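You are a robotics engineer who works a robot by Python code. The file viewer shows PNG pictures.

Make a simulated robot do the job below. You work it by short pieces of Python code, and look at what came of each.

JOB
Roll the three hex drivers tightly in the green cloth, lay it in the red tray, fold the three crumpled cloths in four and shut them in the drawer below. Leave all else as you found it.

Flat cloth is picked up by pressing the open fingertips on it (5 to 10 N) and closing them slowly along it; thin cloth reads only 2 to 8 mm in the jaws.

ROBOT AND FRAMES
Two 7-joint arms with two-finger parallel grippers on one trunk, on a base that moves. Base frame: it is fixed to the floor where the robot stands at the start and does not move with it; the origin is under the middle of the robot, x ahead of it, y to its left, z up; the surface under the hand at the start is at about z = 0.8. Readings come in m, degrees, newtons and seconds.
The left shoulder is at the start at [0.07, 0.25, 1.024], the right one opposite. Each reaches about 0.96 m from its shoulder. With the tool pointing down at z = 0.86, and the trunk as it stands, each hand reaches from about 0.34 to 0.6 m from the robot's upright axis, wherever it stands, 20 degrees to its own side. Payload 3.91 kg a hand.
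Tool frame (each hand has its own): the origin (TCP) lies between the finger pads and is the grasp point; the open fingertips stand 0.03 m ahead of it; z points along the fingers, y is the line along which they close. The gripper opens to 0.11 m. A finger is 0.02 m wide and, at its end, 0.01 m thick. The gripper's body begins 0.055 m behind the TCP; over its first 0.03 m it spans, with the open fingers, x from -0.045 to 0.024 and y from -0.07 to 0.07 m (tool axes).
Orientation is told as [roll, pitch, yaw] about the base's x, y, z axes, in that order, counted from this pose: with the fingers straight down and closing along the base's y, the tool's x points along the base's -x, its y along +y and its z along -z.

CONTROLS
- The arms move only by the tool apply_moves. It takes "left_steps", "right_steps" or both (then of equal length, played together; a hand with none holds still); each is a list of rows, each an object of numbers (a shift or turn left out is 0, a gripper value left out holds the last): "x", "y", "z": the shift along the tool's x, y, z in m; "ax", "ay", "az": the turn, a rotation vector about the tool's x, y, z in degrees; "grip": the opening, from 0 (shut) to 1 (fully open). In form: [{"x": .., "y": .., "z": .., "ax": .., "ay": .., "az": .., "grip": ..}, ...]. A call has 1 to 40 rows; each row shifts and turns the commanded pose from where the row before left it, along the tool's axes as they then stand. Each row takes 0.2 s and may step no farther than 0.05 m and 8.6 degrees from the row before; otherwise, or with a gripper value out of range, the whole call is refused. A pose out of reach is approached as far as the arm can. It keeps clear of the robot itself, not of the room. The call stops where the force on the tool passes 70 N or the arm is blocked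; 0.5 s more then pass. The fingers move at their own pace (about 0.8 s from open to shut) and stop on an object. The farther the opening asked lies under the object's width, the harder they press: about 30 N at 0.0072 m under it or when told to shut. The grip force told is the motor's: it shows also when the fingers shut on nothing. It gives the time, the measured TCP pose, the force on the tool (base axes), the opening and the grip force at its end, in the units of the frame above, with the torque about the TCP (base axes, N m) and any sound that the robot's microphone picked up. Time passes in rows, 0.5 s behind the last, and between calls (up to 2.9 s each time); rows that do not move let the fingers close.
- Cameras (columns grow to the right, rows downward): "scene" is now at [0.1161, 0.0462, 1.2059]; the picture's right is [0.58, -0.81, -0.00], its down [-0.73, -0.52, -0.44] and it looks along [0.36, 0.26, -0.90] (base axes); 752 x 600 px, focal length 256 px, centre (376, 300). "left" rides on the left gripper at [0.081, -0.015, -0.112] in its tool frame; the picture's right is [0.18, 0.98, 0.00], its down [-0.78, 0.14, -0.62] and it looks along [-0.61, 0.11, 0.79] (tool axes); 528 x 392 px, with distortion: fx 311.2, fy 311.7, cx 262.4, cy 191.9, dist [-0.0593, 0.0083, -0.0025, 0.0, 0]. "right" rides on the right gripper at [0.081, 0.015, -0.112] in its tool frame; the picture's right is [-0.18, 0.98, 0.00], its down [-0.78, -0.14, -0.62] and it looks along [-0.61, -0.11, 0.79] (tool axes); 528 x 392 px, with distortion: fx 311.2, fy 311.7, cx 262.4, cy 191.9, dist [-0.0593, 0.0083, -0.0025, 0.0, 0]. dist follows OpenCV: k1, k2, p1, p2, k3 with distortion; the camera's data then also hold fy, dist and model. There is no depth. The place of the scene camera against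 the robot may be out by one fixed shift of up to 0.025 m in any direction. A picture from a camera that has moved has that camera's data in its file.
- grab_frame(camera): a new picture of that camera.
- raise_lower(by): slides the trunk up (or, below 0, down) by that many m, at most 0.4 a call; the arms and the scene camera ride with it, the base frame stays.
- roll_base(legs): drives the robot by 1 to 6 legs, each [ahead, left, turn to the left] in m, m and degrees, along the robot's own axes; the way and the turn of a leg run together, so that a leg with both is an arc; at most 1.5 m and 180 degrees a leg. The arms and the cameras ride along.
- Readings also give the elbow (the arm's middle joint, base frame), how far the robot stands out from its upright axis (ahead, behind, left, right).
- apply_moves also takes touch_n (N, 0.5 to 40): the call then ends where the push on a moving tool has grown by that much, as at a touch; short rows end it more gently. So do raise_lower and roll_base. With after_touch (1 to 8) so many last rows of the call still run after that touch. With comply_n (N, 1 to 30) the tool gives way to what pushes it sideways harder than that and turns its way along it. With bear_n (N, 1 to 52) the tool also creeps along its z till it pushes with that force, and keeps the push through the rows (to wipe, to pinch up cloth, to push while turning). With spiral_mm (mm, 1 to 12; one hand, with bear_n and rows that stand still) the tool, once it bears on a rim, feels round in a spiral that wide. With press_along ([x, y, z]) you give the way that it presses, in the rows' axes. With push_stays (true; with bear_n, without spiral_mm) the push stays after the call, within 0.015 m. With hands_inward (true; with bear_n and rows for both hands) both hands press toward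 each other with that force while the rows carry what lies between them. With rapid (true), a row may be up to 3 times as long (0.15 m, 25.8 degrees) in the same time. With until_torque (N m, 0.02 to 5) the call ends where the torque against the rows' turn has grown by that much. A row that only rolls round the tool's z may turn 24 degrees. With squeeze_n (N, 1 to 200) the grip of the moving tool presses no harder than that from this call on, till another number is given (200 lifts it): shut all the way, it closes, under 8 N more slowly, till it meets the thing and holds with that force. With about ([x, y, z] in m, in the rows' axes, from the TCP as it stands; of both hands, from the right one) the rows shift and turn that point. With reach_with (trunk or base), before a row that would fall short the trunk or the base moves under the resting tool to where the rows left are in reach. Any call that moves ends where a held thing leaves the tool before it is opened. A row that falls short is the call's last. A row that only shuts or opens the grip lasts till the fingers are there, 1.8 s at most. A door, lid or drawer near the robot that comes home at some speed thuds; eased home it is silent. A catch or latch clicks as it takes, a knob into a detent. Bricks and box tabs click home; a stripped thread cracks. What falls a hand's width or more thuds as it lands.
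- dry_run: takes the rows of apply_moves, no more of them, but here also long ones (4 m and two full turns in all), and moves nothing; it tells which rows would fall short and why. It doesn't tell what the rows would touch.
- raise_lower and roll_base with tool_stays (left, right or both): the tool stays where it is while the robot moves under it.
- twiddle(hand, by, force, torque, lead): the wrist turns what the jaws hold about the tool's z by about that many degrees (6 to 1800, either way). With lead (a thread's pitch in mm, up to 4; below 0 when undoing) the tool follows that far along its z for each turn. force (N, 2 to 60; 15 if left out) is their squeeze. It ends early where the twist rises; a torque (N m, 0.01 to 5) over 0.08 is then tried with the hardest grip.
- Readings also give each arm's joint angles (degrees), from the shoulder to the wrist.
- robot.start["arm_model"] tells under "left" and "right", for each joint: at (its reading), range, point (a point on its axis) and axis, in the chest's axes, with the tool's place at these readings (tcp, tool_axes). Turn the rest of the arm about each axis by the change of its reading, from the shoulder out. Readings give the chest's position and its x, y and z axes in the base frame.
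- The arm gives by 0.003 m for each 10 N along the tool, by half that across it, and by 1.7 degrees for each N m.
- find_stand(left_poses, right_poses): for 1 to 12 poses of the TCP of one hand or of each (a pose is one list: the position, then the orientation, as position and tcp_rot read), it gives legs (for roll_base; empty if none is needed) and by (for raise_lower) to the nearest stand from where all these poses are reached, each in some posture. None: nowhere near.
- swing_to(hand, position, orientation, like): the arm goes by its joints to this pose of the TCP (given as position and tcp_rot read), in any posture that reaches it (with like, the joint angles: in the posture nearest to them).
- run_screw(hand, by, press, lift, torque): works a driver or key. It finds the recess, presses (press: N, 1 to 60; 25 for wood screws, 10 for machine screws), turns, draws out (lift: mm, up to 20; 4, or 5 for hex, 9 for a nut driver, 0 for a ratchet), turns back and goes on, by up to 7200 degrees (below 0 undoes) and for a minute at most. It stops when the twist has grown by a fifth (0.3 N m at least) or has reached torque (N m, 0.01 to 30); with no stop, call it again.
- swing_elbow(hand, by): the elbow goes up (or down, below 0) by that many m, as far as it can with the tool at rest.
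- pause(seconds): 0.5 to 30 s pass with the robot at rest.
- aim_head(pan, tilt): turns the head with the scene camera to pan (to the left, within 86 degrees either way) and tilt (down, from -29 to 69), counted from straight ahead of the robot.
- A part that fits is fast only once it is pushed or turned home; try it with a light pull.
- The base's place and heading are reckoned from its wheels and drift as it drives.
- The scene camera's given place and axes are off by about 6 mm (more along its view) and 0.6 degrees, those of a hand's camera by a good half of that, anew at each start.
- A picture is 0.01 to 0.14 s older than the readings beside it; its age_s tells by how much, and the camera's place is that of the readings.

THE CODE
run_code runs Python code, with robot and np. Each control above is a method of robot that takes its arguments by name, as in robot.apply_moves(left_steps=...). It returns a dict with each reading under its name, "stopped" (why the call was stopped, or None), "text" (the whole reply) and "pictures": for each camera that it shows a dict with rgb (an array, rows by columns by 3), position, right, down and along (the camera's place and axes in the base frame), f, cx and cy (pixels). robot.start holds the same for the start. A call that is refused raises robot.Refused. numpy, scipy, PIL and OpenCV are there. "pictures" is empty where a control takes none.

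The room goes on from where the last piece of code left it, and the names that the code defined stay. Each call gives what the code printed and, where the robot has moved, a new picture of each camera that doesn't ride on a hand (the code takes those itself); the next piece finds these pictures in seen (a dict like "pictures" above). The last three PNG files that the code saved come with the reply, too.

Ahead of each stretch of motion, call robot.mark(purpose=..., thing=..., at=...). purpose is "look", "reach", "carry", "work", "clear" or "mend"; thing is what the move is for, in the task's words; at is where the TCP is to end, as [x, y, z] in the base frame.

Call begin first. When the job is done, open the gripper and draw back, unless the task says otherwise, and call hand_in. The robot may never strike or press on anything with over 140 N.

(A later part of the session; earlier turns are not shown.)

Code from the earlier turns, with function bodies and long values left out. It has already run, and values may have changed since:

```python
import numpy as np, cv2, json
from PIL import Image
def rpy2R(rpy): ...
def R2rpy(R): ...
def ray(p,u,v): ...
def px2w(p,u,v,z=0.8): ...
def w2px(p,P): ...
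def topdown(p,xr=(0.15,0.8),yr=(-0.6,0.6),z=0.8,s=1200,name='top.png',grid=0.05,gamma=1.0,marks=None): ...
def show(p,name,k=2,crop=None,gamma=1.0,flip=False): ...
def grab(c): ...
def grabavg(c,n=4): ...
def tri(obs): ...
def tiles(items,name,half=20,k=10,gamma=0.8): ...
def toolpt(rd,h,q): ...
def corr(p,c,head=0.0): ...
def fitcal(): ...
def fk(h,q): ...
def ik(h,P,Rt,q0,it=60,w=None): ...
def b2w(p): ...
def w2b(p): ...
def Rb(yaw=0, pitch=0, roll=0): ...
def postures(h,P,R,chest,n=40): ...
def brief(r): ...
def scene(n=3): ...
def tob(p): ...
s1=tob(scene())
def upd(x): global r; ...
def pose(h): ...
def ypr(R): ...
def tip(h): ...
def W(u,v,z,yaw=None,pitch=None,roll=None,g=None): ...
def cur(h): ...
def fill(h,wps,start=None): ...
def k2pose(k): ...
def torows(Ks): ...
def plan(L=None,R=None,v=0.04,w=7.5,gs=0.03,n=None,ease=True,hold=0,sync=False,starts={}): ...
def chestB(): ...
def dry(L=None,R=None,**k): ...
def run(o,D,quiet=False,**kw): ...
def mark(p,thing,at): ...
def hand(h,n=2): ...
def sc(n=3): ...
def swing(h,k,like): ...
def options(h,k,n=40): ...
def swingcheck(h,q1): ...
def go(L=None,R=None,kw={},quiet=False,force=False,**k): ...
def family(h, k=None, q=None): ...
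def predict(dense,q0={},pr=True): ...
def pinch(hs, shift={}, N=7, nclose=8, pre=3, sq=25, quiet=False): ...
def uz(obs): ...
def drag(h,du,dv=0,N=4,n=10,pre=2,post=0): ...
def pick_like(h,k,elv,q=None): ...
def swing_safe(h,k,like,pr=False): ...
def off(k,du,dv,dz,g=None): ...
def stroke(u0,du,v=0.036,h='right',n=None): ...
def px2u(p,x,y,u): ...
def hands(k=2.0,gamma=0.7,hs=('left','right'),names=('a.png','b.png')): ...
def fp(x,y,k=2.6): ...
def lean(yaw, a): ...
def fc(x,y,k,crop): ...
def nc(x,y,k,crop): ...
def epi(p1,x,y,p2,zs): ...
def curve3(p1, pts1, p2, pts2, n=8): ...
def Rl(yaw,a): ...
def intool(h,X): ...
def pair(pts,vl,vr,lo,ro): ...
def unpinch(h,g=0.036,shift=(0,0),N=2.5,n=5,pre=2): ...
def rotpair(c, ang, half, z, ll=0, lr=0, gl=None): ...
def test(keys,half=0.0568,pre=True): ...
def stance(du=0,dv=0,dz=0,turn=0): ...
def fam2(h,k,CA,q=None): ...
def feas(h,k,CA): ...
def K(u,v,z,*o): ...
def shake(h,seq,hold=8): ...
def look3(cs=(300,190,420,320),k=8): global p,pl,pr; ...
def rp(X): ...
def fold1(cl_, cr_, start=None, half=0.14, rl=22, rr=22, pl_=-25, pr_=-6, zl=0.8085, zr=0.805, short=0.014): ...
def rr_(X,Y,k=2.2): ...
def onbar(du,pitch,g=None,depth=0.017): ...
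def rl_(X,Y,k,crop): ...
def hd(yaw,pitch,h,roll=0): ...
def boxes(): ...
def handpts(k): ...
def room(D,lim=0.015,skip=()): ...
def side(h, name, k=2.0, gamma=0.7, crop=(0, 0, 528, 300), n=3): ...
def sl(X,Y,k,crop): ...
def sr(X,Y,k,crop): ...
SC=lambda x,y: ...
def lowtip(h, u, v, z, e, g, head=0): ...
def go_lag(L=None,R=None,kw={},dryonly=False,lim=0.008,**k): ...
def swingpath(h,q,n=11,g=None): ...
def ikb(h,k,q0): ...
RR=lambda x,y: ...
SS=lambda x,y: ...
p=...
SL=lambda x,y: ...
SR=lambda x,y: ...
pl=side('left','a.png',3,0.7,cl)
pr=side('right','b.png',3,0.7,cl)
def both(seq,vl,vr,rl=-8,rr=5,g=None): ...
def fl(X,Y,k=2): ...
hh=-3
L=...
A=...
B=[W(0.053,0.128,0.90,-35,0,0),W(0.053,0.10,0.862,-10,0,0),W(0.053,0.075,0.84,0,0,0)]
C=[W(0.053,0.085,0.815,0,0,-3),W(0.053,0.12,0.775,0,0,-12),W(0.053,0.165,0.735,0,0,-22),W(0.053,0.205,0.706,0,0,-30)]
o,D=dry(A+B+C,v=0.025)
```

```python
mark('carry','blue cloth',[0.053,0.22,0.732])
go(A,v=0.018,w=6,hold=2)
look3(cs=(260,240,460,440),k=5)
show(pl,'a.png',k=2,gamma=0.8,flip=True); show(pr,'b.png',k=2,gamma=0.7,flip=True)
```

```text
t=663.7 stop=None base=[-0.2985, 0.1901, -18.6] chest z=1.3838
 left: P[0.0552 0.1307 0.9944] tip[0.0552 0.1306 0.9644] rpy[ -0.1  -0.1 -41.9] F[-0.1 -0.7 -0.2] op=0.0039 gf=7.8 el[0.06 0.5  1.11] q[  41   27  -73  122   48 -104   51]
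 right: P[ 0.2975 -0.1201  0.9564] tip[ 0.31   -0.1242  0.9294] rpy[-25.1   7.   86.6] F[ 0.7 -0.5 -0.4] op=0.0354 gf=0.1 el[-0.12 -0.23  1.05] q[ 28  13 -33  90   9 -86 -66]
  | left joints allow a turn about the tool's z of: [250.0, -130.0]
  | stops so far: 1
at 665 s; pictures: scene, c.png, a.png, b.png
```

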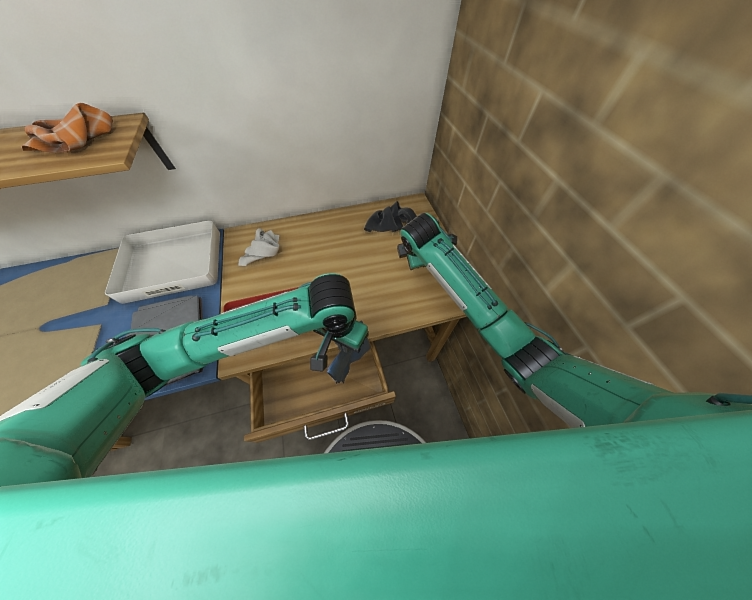

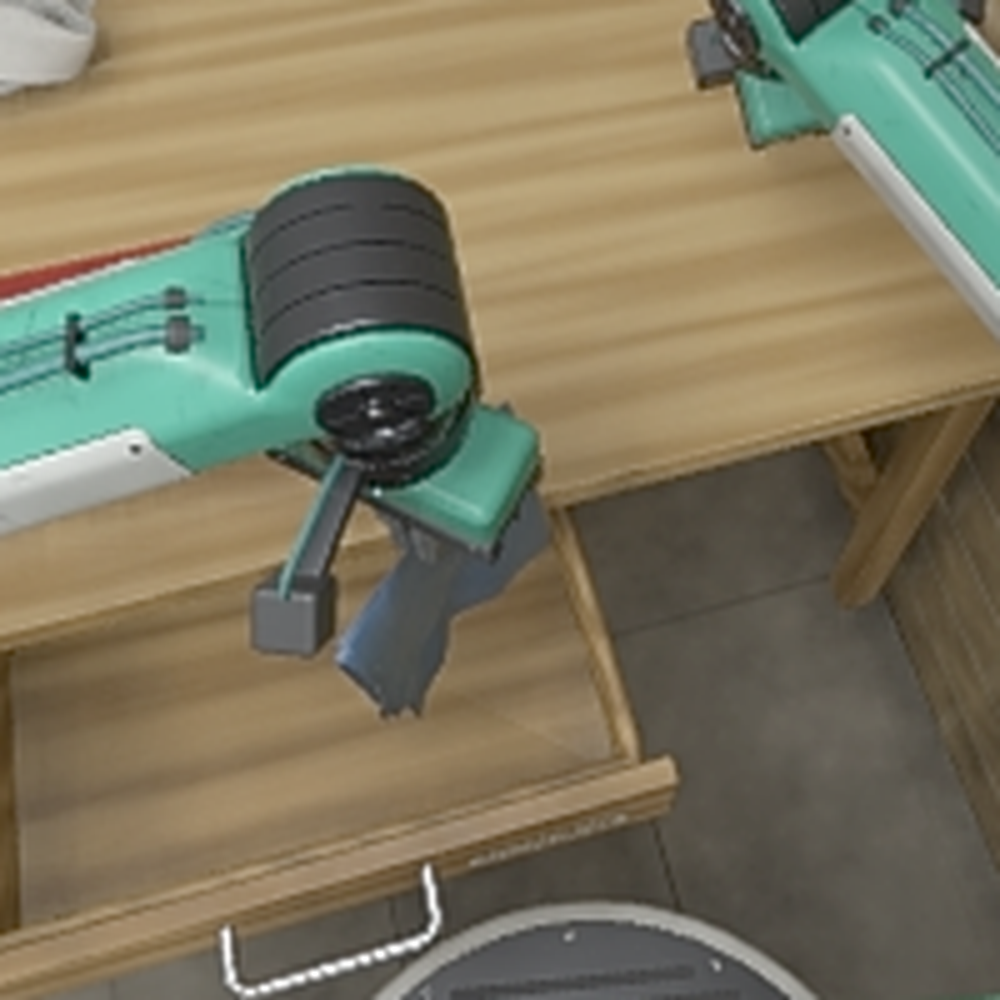

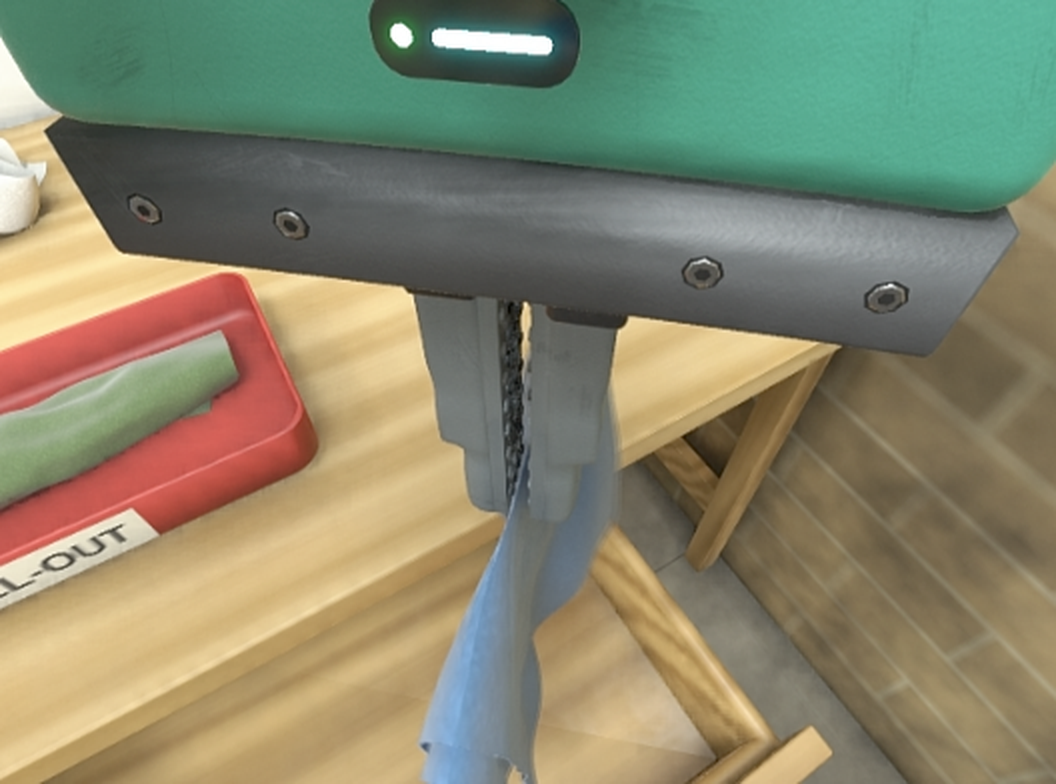

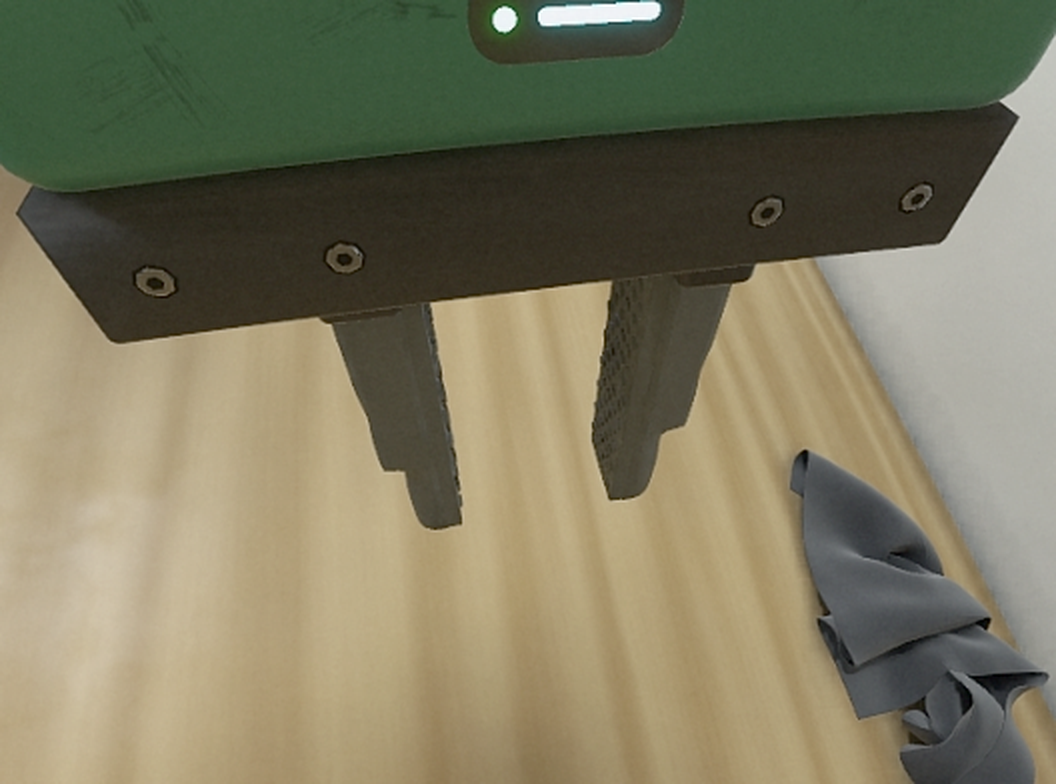

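```python
B=[W(0.053,0.128,0.90,-38,0,0),W(0.053,0.108,0.865,-14,0,0),W(0.053,0.085,0.842,0,0,0)]
go(B,v=0.014,w=5,hold=2)
look3(cs=(280,280,440,440),k=6)
show(pl,'a.png',k=2,gamma=0.8,flip=True)
```

```text
t=668.1 stop=None base=[-0.2985, 0.1901, -18.6] chest z=1.3833
 left: P[0.0538 0.0845 0.8729] tip[0.0537 0.0846 0.8429] rpy[0.2 0.1 0.1] F[-0.1 -0.2 -0.2] op=0.0039 gf=6.8 el[-0.01  0.45  1.04] q[ 27  18 -70 104  32 -96  82]
 right: P[ 0.2975 -0.1201  0.9565] tip[ 0.31   -0.1241  0.9295] rpy[-25.1   6.9  86.6] F[ 0.3 -0.5 -0.2] op=0.0354 gf=0.1 el[-0.12 -0.23  1.04] q[ 28  13 -33  90   9 -86 -66]
  | left joints allow a turn about the tool's z of: [300.0, -130.0]
  | stops so far: 1
at 669 s; pictures: scene, b.png, c.png, a.png
```

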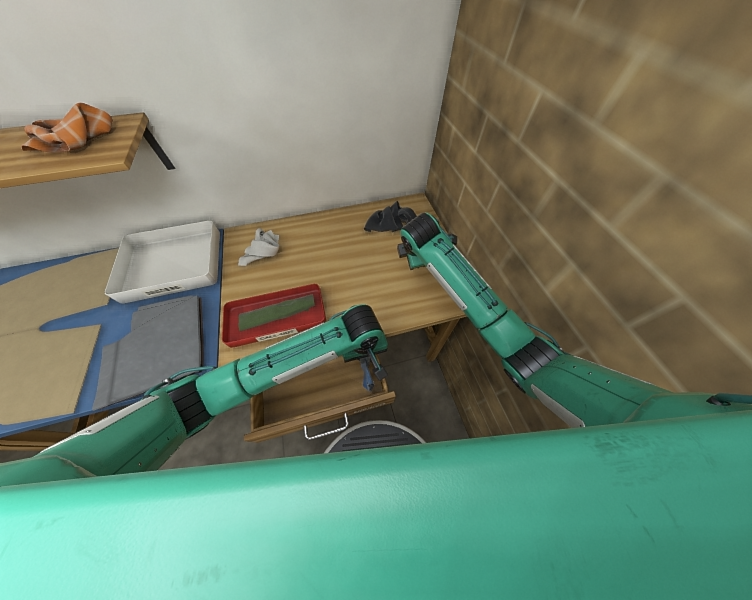

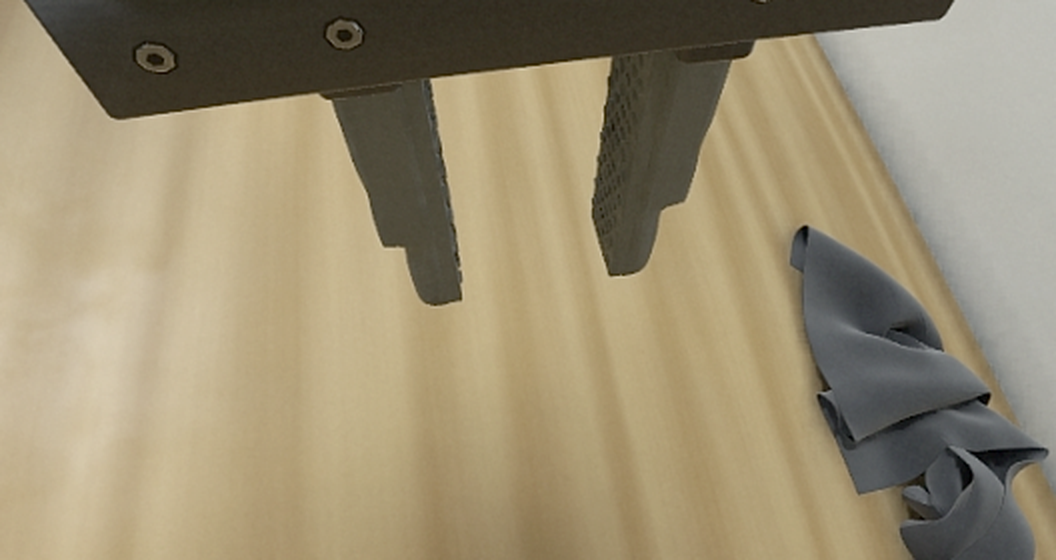

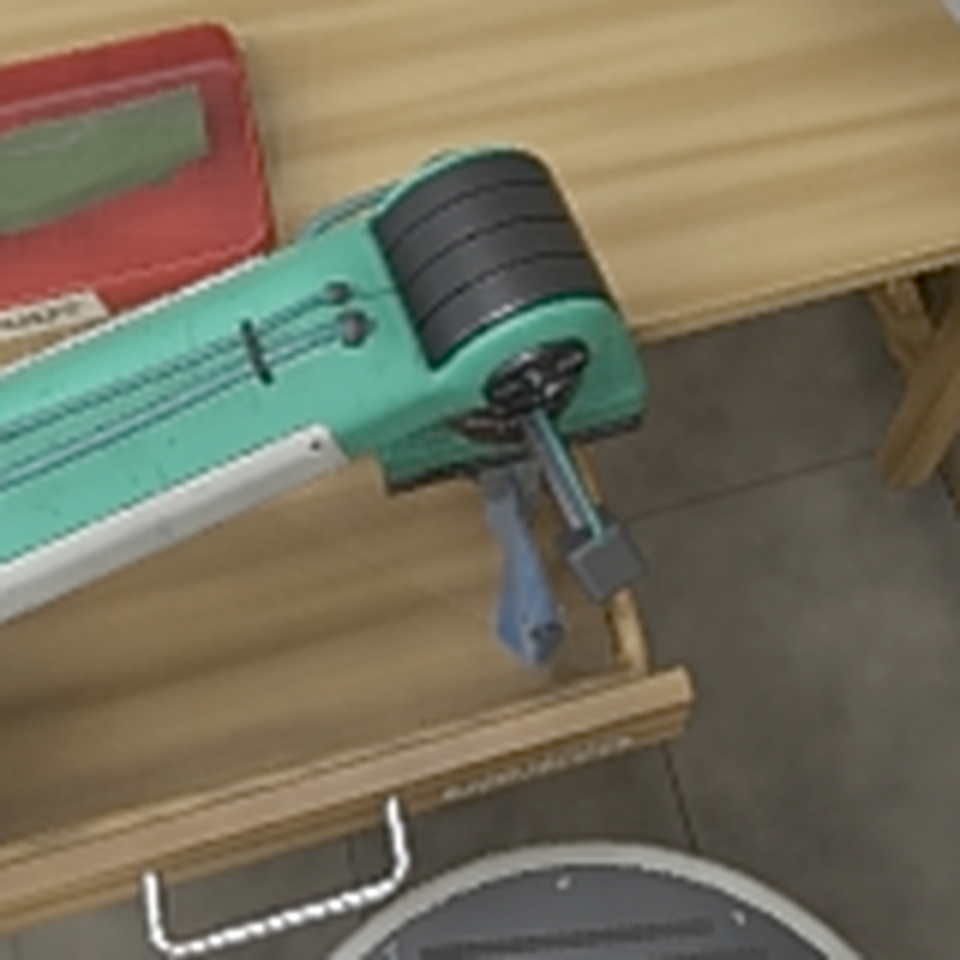

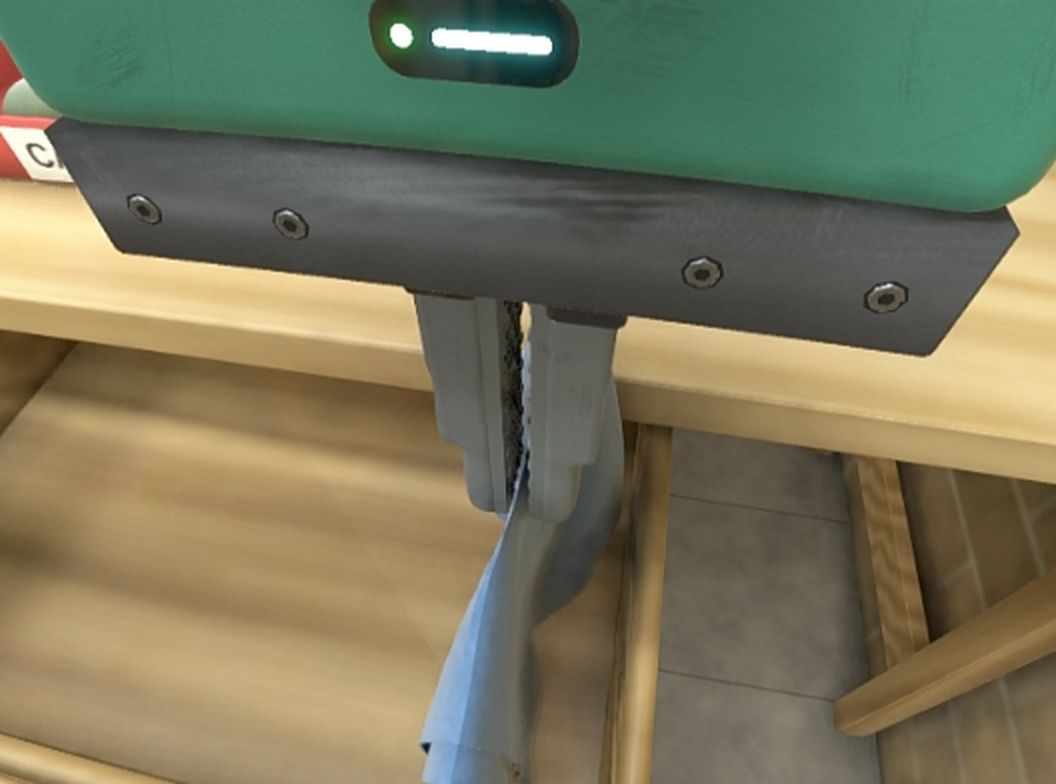

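```python
C=[W(0.053,0.094,0.822,0,0,-2),W(0.053,0.122,0.80,0,0,-7),W(0.053,0.154,0.77,0,0,-14),W(0.056,0.188,0.735,0,0,-23),W(0.058,0.214,0.708,0,0,-30)]
o,D=dry(C,v=0.014); room(D,0.03)
go(C,v=0.014,w=5,hold=1)
look3(cs=(260,280,420,440),k=6)
show(pl,'a.png',k=2,gamma=0.8,flip=True)
```

```text
16 rows: every row is in reach
 model left err 0.0001 elbow v 0.45 0.61 zmin 1.04 j6 96 end [-0.09  0.61  1.08] [ 13.  42. -67.  94.  52. -37.  51.]
  shelf distance 0.546
  left {'body/bench': (0.028, 16), 'cam/drawer front': (0.0258, 16), 'fingers/drawer floor': (0.0135, 16)}
t=672.6 stop=None base=[-0.2985, 0.1901, -18.6] chest z=1.383
 left: P[0.0575 0.2293 0.7327] tip[0.0575 0.2143 0.7068] rpy[-30.2   0.    0.2] F[ 0.1 -0.4 -0.1] op=0.0039 gf=7.1 el[-0.09  0.61  1.08] q[ 13  42 -66  94  52 -37  52]
 right: P[ 0.2975 -0.1191  0.9566] tip[ 0.31   -0.1231  0.9296] rpy[-25.1   7.   86.6] F[ 0.3 -0.6 -0.4] op=0.0354 gf=0.0 el[-0.12 -0.23  1.04] q[ 28  13 -33  90   9 -86 -67]
  | left joints allow a turn about the tool's z of: [350.0, -170.0]
  | stops so far: 1
at 673 s; pictures: scene, b.png, c.png, a.png
```

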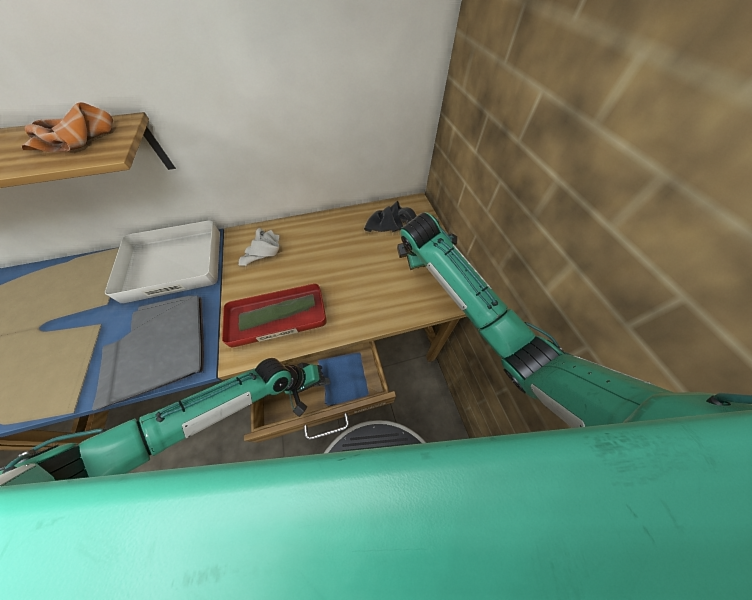

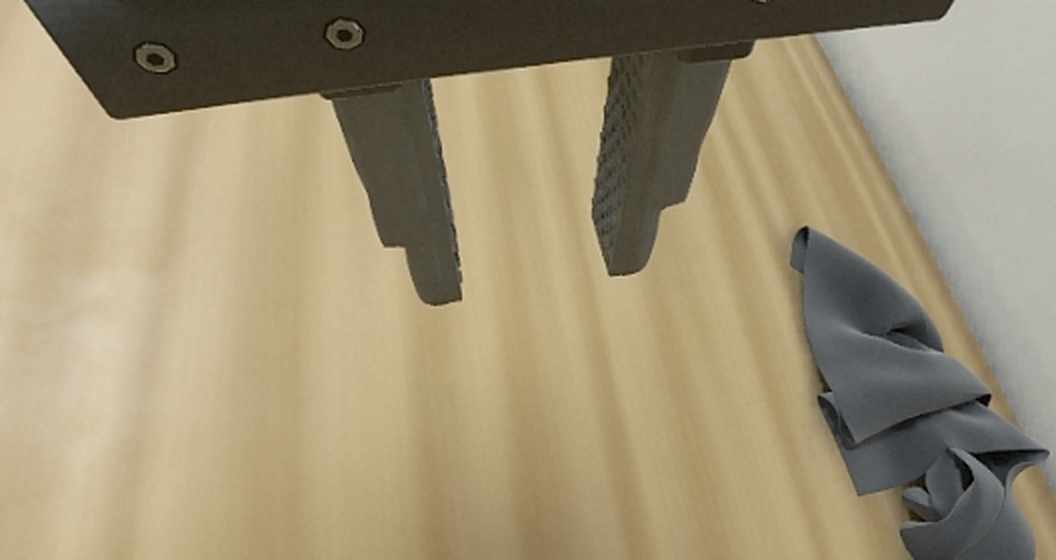

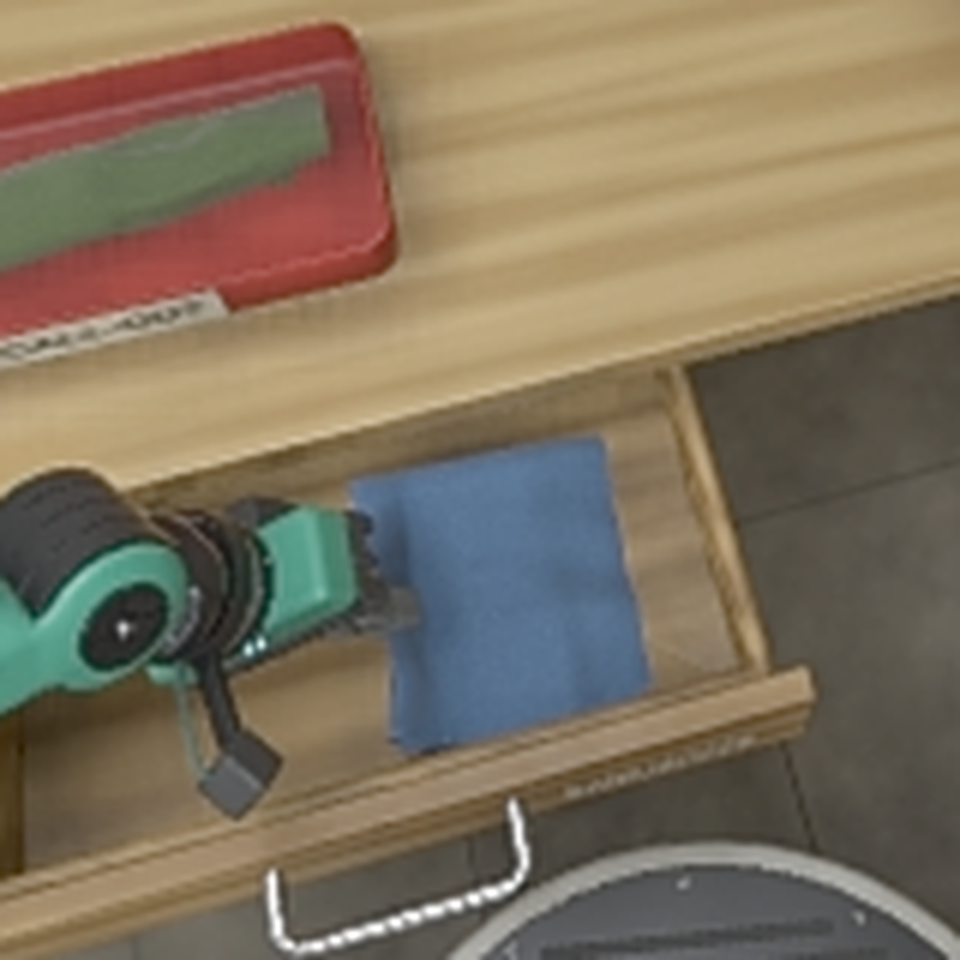

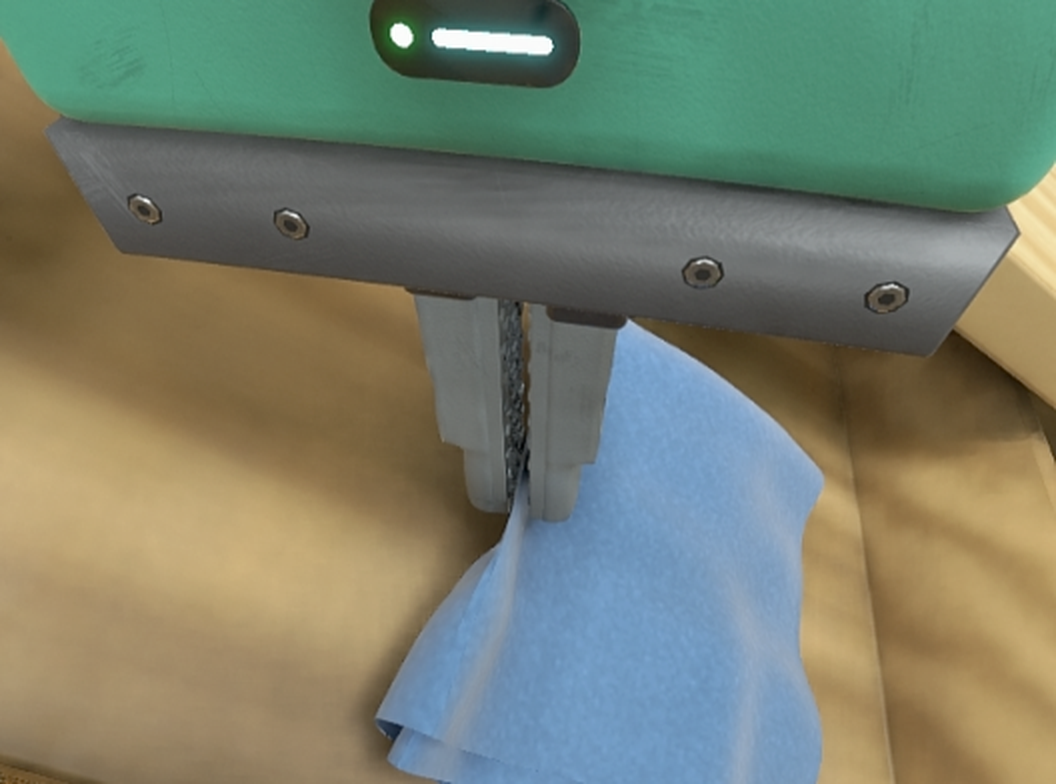

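```python
mark('clear','blue cloth',[0.055,0.24,0.87])
L=[W(0.058,0.214,0.708,0,0,-30,0.012),W(0.058,0.221,0.71,0,0,-30,0.02),W(0.058,0.236,0.716,0,0,-30,0.025),W(0.056,0.245,0.76,0,-3,-20,0.04),W(0.058,0.24,0.84,0,-8,-10,0.045)]
o,D=dry(L,v=0.02,gs=0.005); room(D,0.02)
go(L,v=0.02,gs=0.005)
look3(cs=(260,280,420,440),k=6)
show(pl,'a.png',k=2,gamma=0.8,flip=True)
topdown(p,(-0.05,0.2),(0.02,0.45),0.695,2200,'b.png',0.02,0.7)
```

```text
14 rows: every row is in reach
 model left err 0.0 elbow v 0.61 0.64 zmin 1.08 j6 73 end [-0.08  0.63  1.1 ] [ 15.  46. -63. 120.  28. -73.  75.]
  shelf distance 0.544
  left {'fingers/drawer floor': (0.0102, 4)}
t=675.9 stop=None base=[-0.2985, 0.1901, -18.6] chest z=1.3835
 left: P[0.0543 0.2458 0.8701] tip[0.0584 0.2404 0.8409] rpy[-10.3  -8.   -0.3] F[-0.  -0.5 -0.3] op=0.0438 gf=0.1 el[-0.08  0.63  1.1 ] q[ 15  46 -63 121  28 -73  75]
 right: P[ 0.2975 -0.1191  0.9566] tip[ 0.31   -0.1231  0.9296] rpy[-25.1   7.   86.6] F[ 0.7 -0.5 -0.6] op=0.0354 gf=0.0 el[-0.12 -0.23  1.04] q[ 28  13 -33  89   9 -86 -67]
  | left joints allow a turn about the tool's z of: [310.0, -160.0]
  | stops so far: 1
at 676 s; pictures: scene, c.png, a.png, b.png
```

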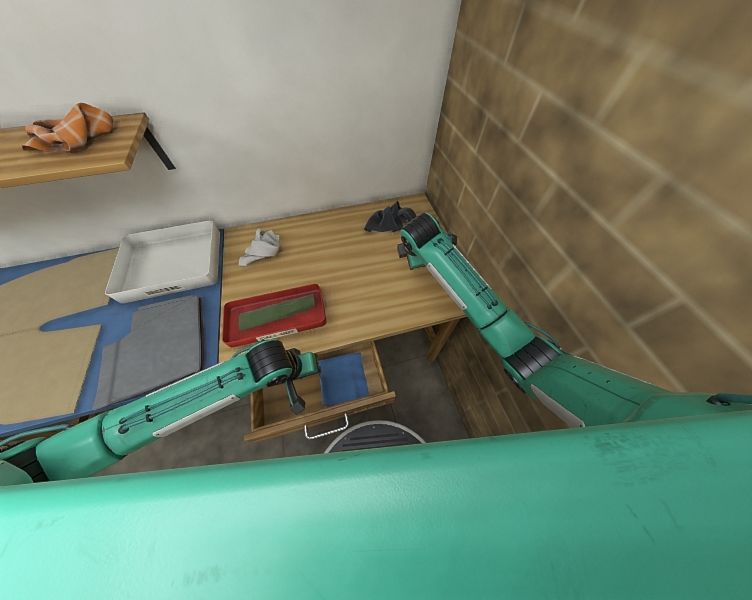

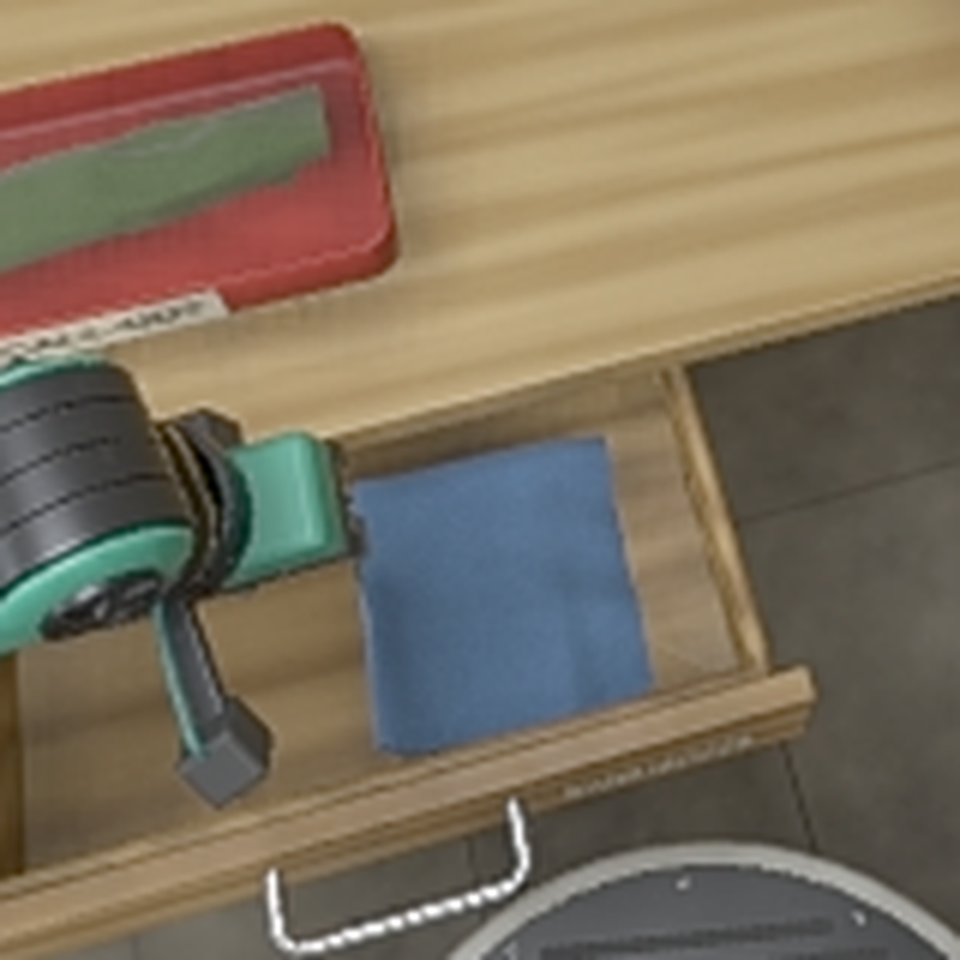

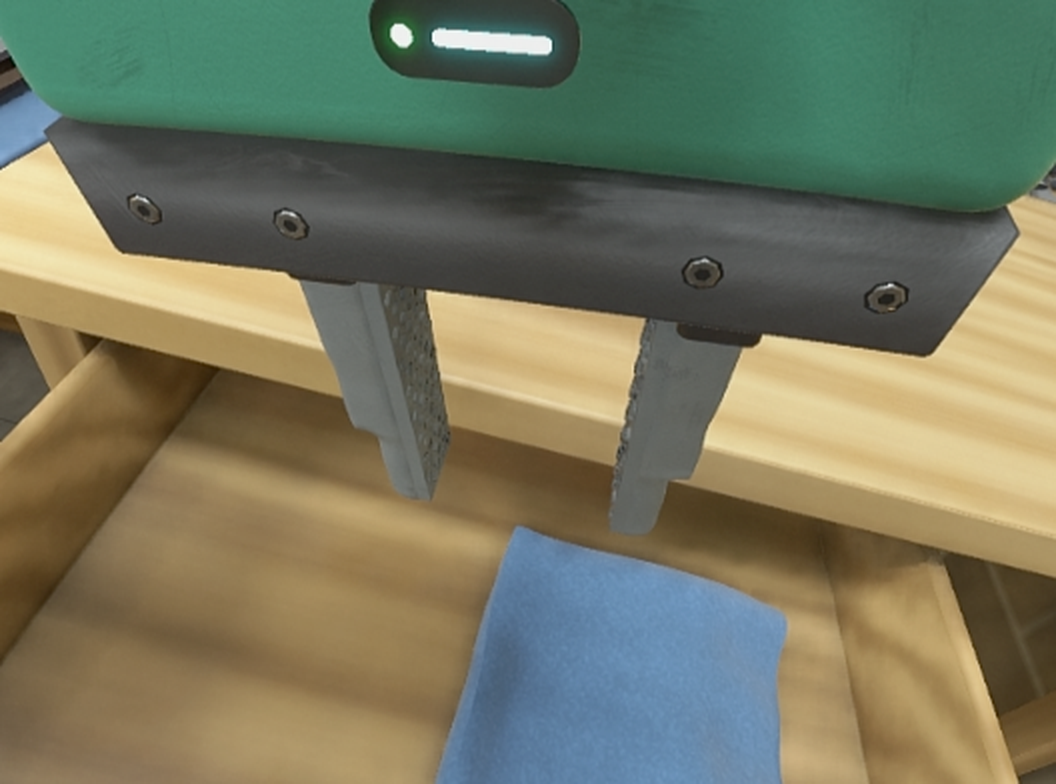

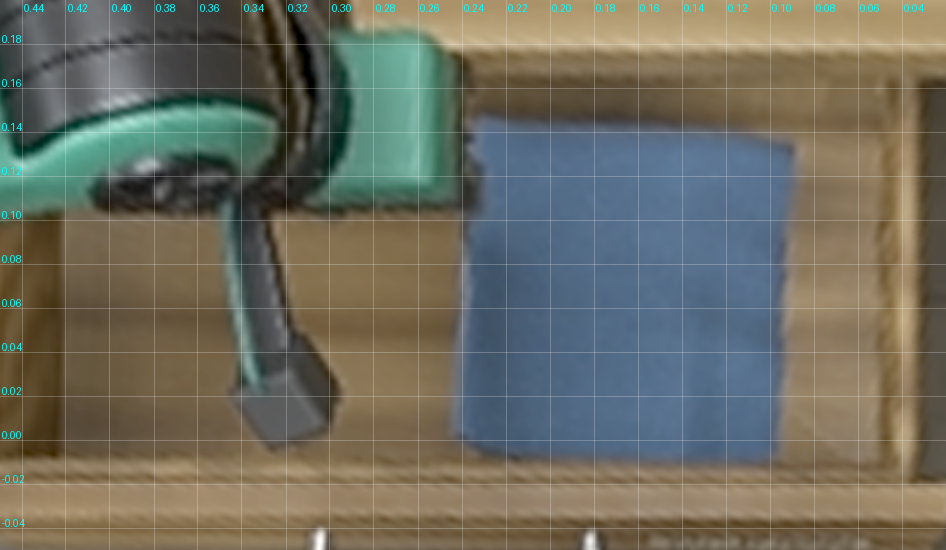

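```python
p=sc(16); pl=hand('left',8)
im=topdown(p,(-0.03,0.17),(0.06,0.27),0.695,4000,None).astype(float)
g=im.mean(2); m=g[200:600,200:600].mean()
Image.fromarray(np.clip((g-m)*7+128,0,255).astype(np.uint8)).save('a.png')
im=pl['rgb'][::-1,::-1].astype(float)[250:,200:420]; g=im.mean(2); m=g[70:130,60:160].mean()
Image.fromarray(np.clip((g-m)*5+128,0,255).astype(np.uint8)).resize((880,568),Image.BICUBIC).save('b.png')
```

```text
at 676 s; pictures: a.png, b.png
```

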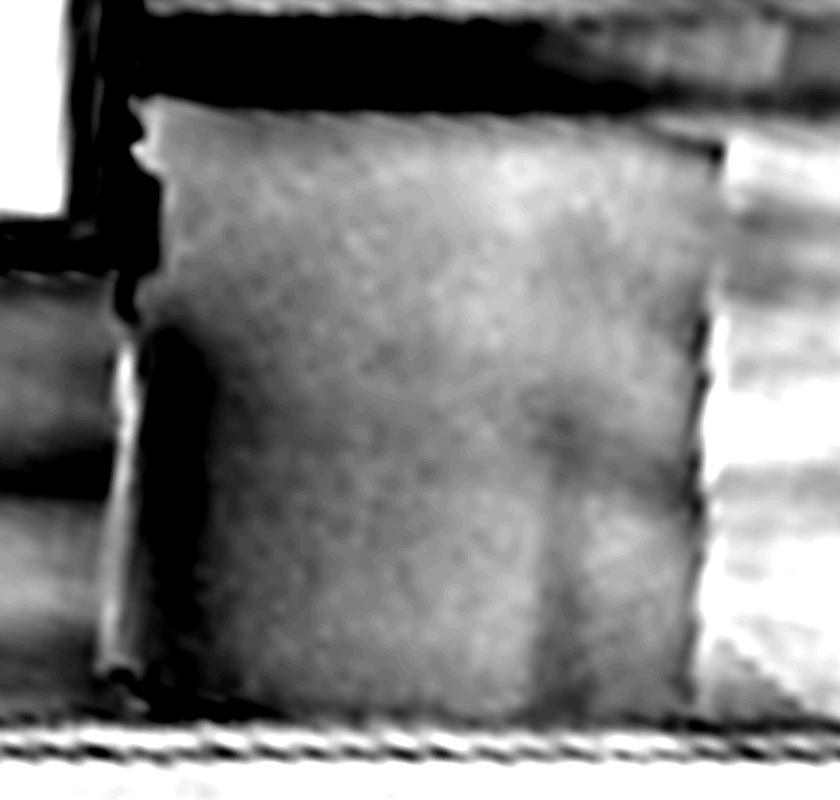

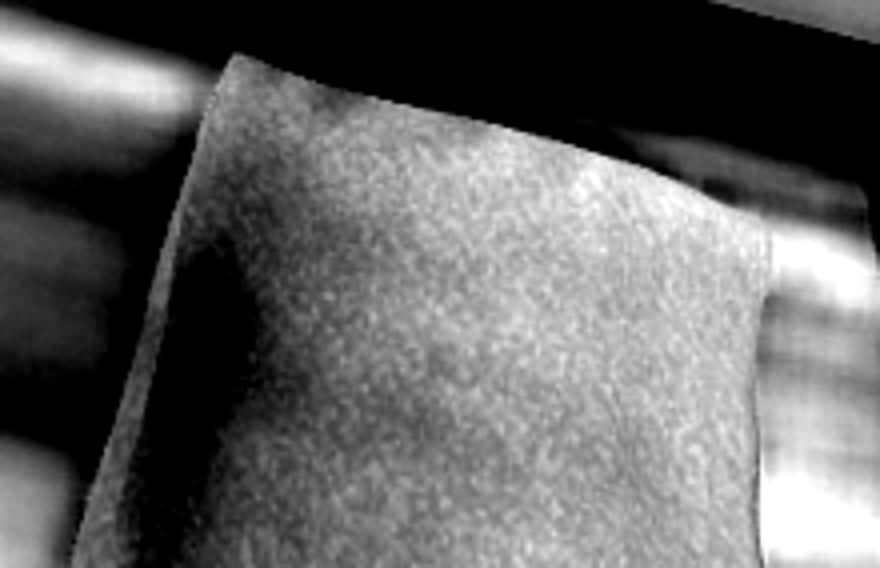

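```python
show(p,'a.png',k=12,crop=(228,218,298,278),gamma=1.6)
topdown(p,(0.48,0.76),(0.24,0.52),0.805,3200,'b.png',0.02,1.6)
print(s1.keys() if isinstance(s1,dict) else type(s1))
topdown(s1,(0.48,0.76),(0.24,0.52),0.805,3200,'c.png',0.02,1.6)
```

```text
dict_keys(['position', 'right', 'down', 'along', 'f', 'cx', 'cy', 'age_s', 'rgb'])
at 676 s; pictures: a.png, b.png, c.png
```

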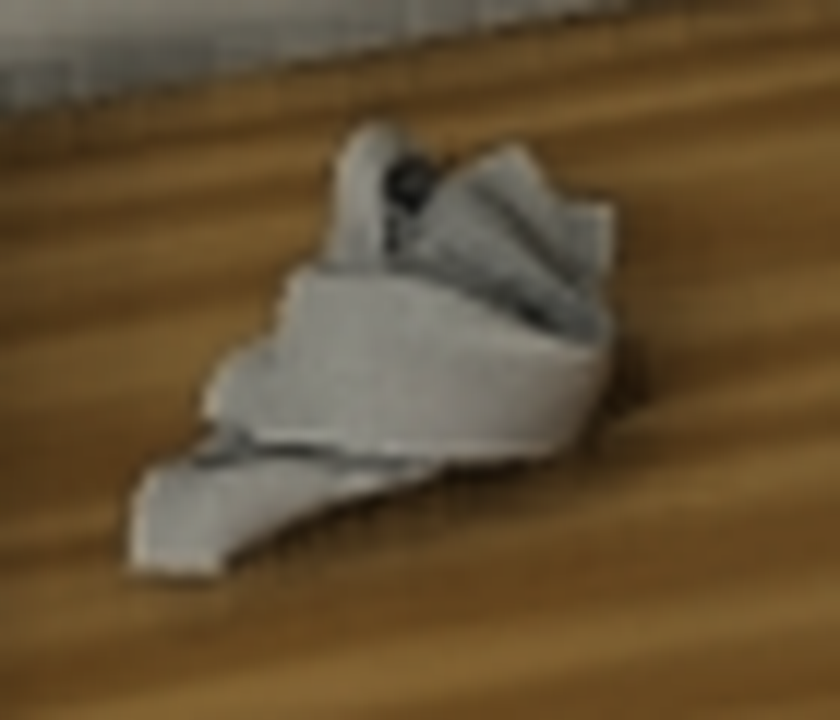

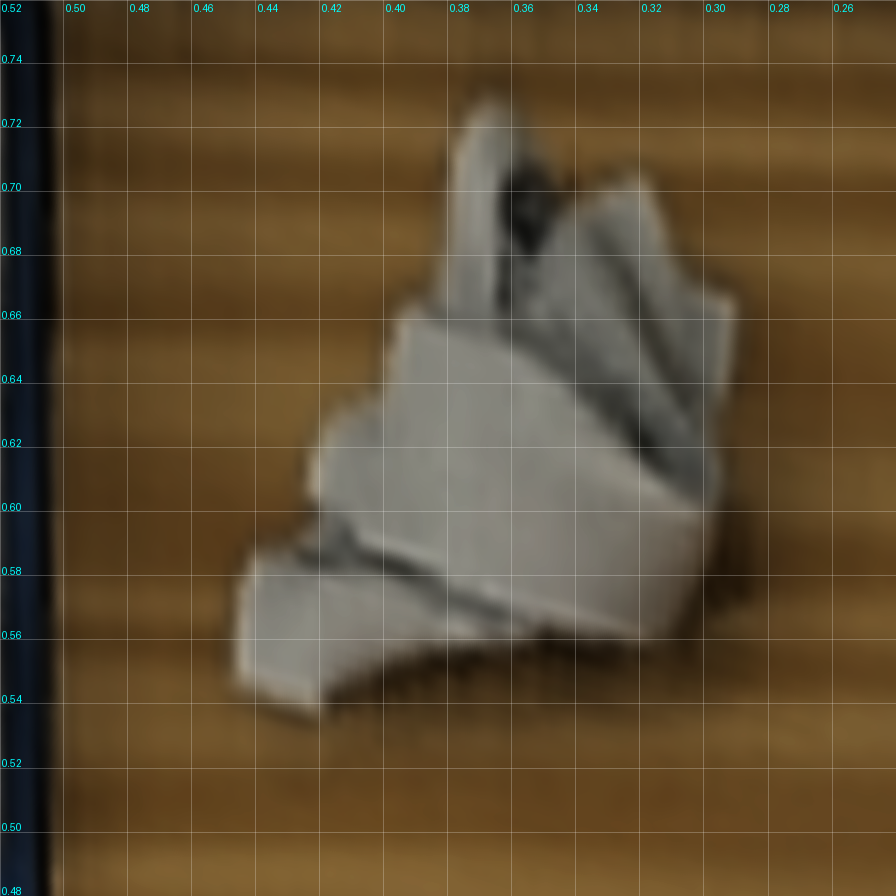

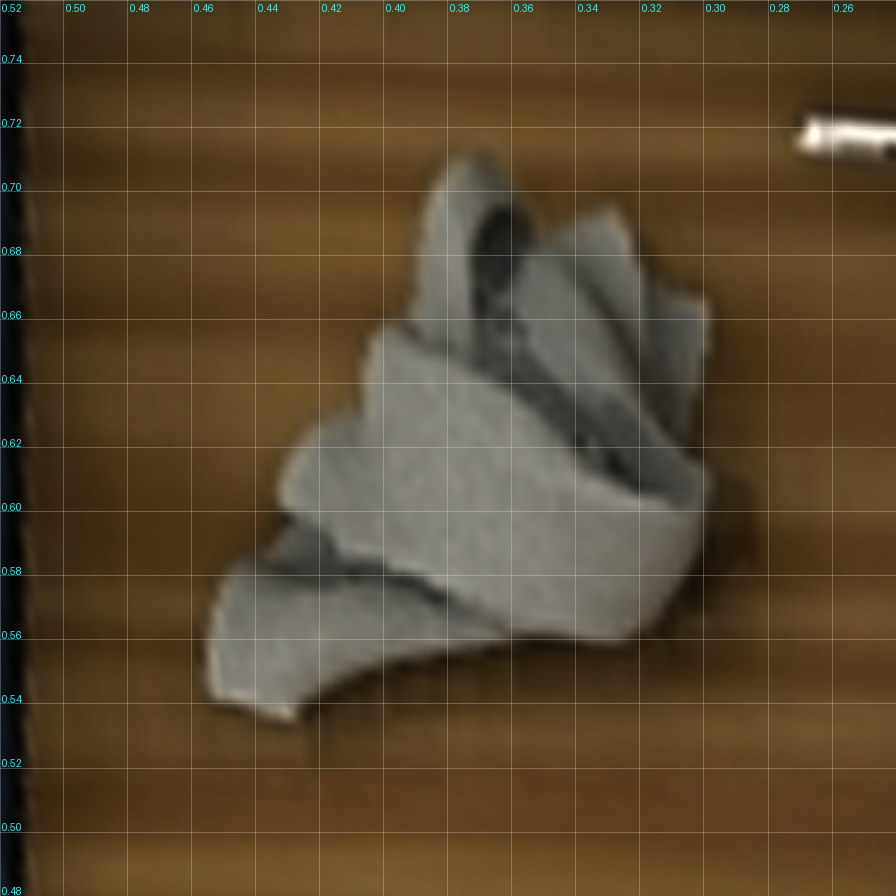

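```python
for k in ([0.53,0.41,0.88,-180,-40,0,0.04],[0.555,0.43,0.802,-180,-40,0,0.04],[0.555,0.43,0.802,-180,-30,0,0.04],[0.65,0.30,0.802,-180,-45,0,0.04]):
    print(k,[feas('left',np.array(k),stance(0,0,dz)) for dz in (0,-0.1,-0.2)])
for k in ([0.575,-0.19,0.802,0,-40,0,0.04],[0.575,-0.19,0.802,180,-40,0,0.04],[0.575,-0.19,0.802,180,-50,0,0.04]):
    print(k,[feas('right',np.array(k),stance(0,0,dz)) for dz in (0,-0.1,-0.2,-0.3)])
L=[W(0.12,0.27,0.92,-45,-15,-5,0.045),W(0.30,0.34,0.95,-115,-28,0),W(0.46,0.39,0.92,-165,-38,0),W(0.52,0.41,0.885,-180,-40,0,0.04)]
o,D=dry(L,v=0.04); room(D,0.03)
```

```text
[0.53, 0.41, 0.88, -180, -40, 0, 0.04] ['ok J4=60 ev[0.22,0.34]', 'ok J4=73 ev[0.18,0.33]', 'ok J4=80 ev[0.19,0.32]']
[0.555, 0.43, 0.802, -180, -40, 0, 0.04] ['ok J4=33 ev[0.32,0.38]', 'ok J4=55 ev[0.24,0.36]', 'ok J4=68 ev[0.21,0.35]']
[0.555, 0.43, 0.802, -180, -30, 0, 0.04] ['ok J4=20 ev[0.36,0.38]', 'ok J4=48 ev[0.27,0.36]', 'ok J4=61 ev[0.23,0.35]']
[0.65, 0.3, 0.802, -180, -45, 0, 0.04] ['NO(0.056)', 'NO(0.011)', 'ok J4=36 ev[0.24,0.28]']
[0.575, -0.19, 0.802, 0, -40, 0, 0.04] ['NO(0.075)', 'NO(0.032)', 'ok J4=17 ev[-0.19,-0.12]', 'ok J4=35 ev[-0.25,-0.06]']
[0.575, -0.19, 0.802, 180, -40, 0, 0.04] ['NO(0.074)', 'NO(0.031)', 'ok J4=17 ev[-0.14,-0.12]', 'ok J4=35 ev[-0.25,-0.22]']
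[0.575, -0.19, 0.802, 180, -50, 0, 0.04] ['NO(0.065)', 'NO(0.018)', 'ok J4=33 ev[-0.24,-0.21]', 'ok J4=46 ev[-0.25,-0.23]']
26 rows: every row is in reach
 model left err 0.0001 elbow v 0.57 0.66 zmin 1.11 j6 79 end [0.11 0.57 1.25] [  65.   42. -100.   63.   39.  -32. -111.]
  shelf distance 0.218
  left {}
at 676 s; pictures: scene
```

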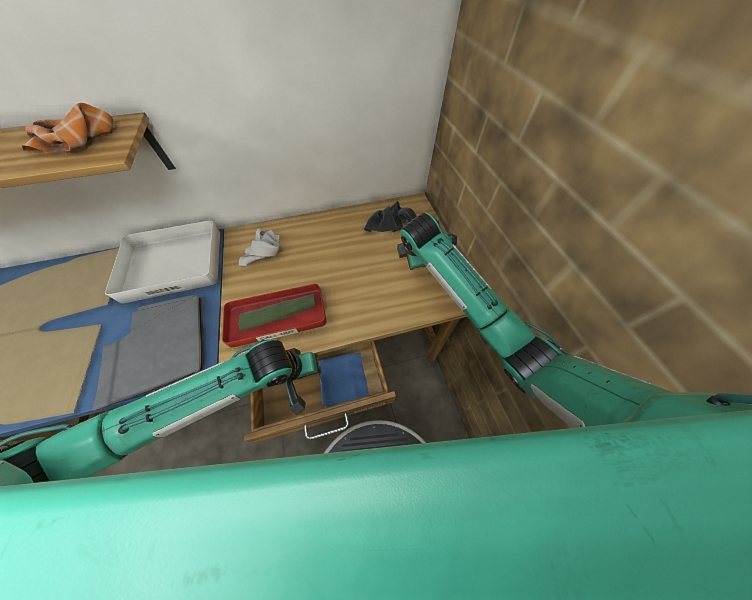

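```python
mark('reach','white cloth',[0.5,0.41,0.91])
go(L,v=0.04,hold=1)
pl=hand('left',6); p=sc(6)
show(pl,'a.png',k=2,gamma=1.5)
topdown(pl,(0.48,0.76),(0.24,0.52),0.805,3200,'b.png',0.02,1.6)
```

```text
t=681.9 stop=None base=[-0.2985, 0.1901, -18.6] chest z=1.3846
 left: P[0.5007 0.41   0.9079] tip[0.5201 0.41   0.885 ] rpy[   0.    40.1 -179.9] F[-0.  -0.6 -0.2] op=0.0408 gf=0.1 el[0.11 0.58 1.25] q[  65   43  -99   65   38  -33 -110]
 right: P[ 0.2977 -0.119   0.9565] tip[ 0.3102 -0.123   0.9295] rpy[-25.1   7.   86.6] F[ 0.4 -0.7 -0.3] op=0.0354 gf=0.1 el[-0.12 -0.23  1.05] q[ 28  13 -33  90   9 -86 -66]
  | left joints allow a turn about the tool's z of: [100.0, -360.0]
  | stops so far: 1
at 682 s; pictures: scene, a.png, b.png
```

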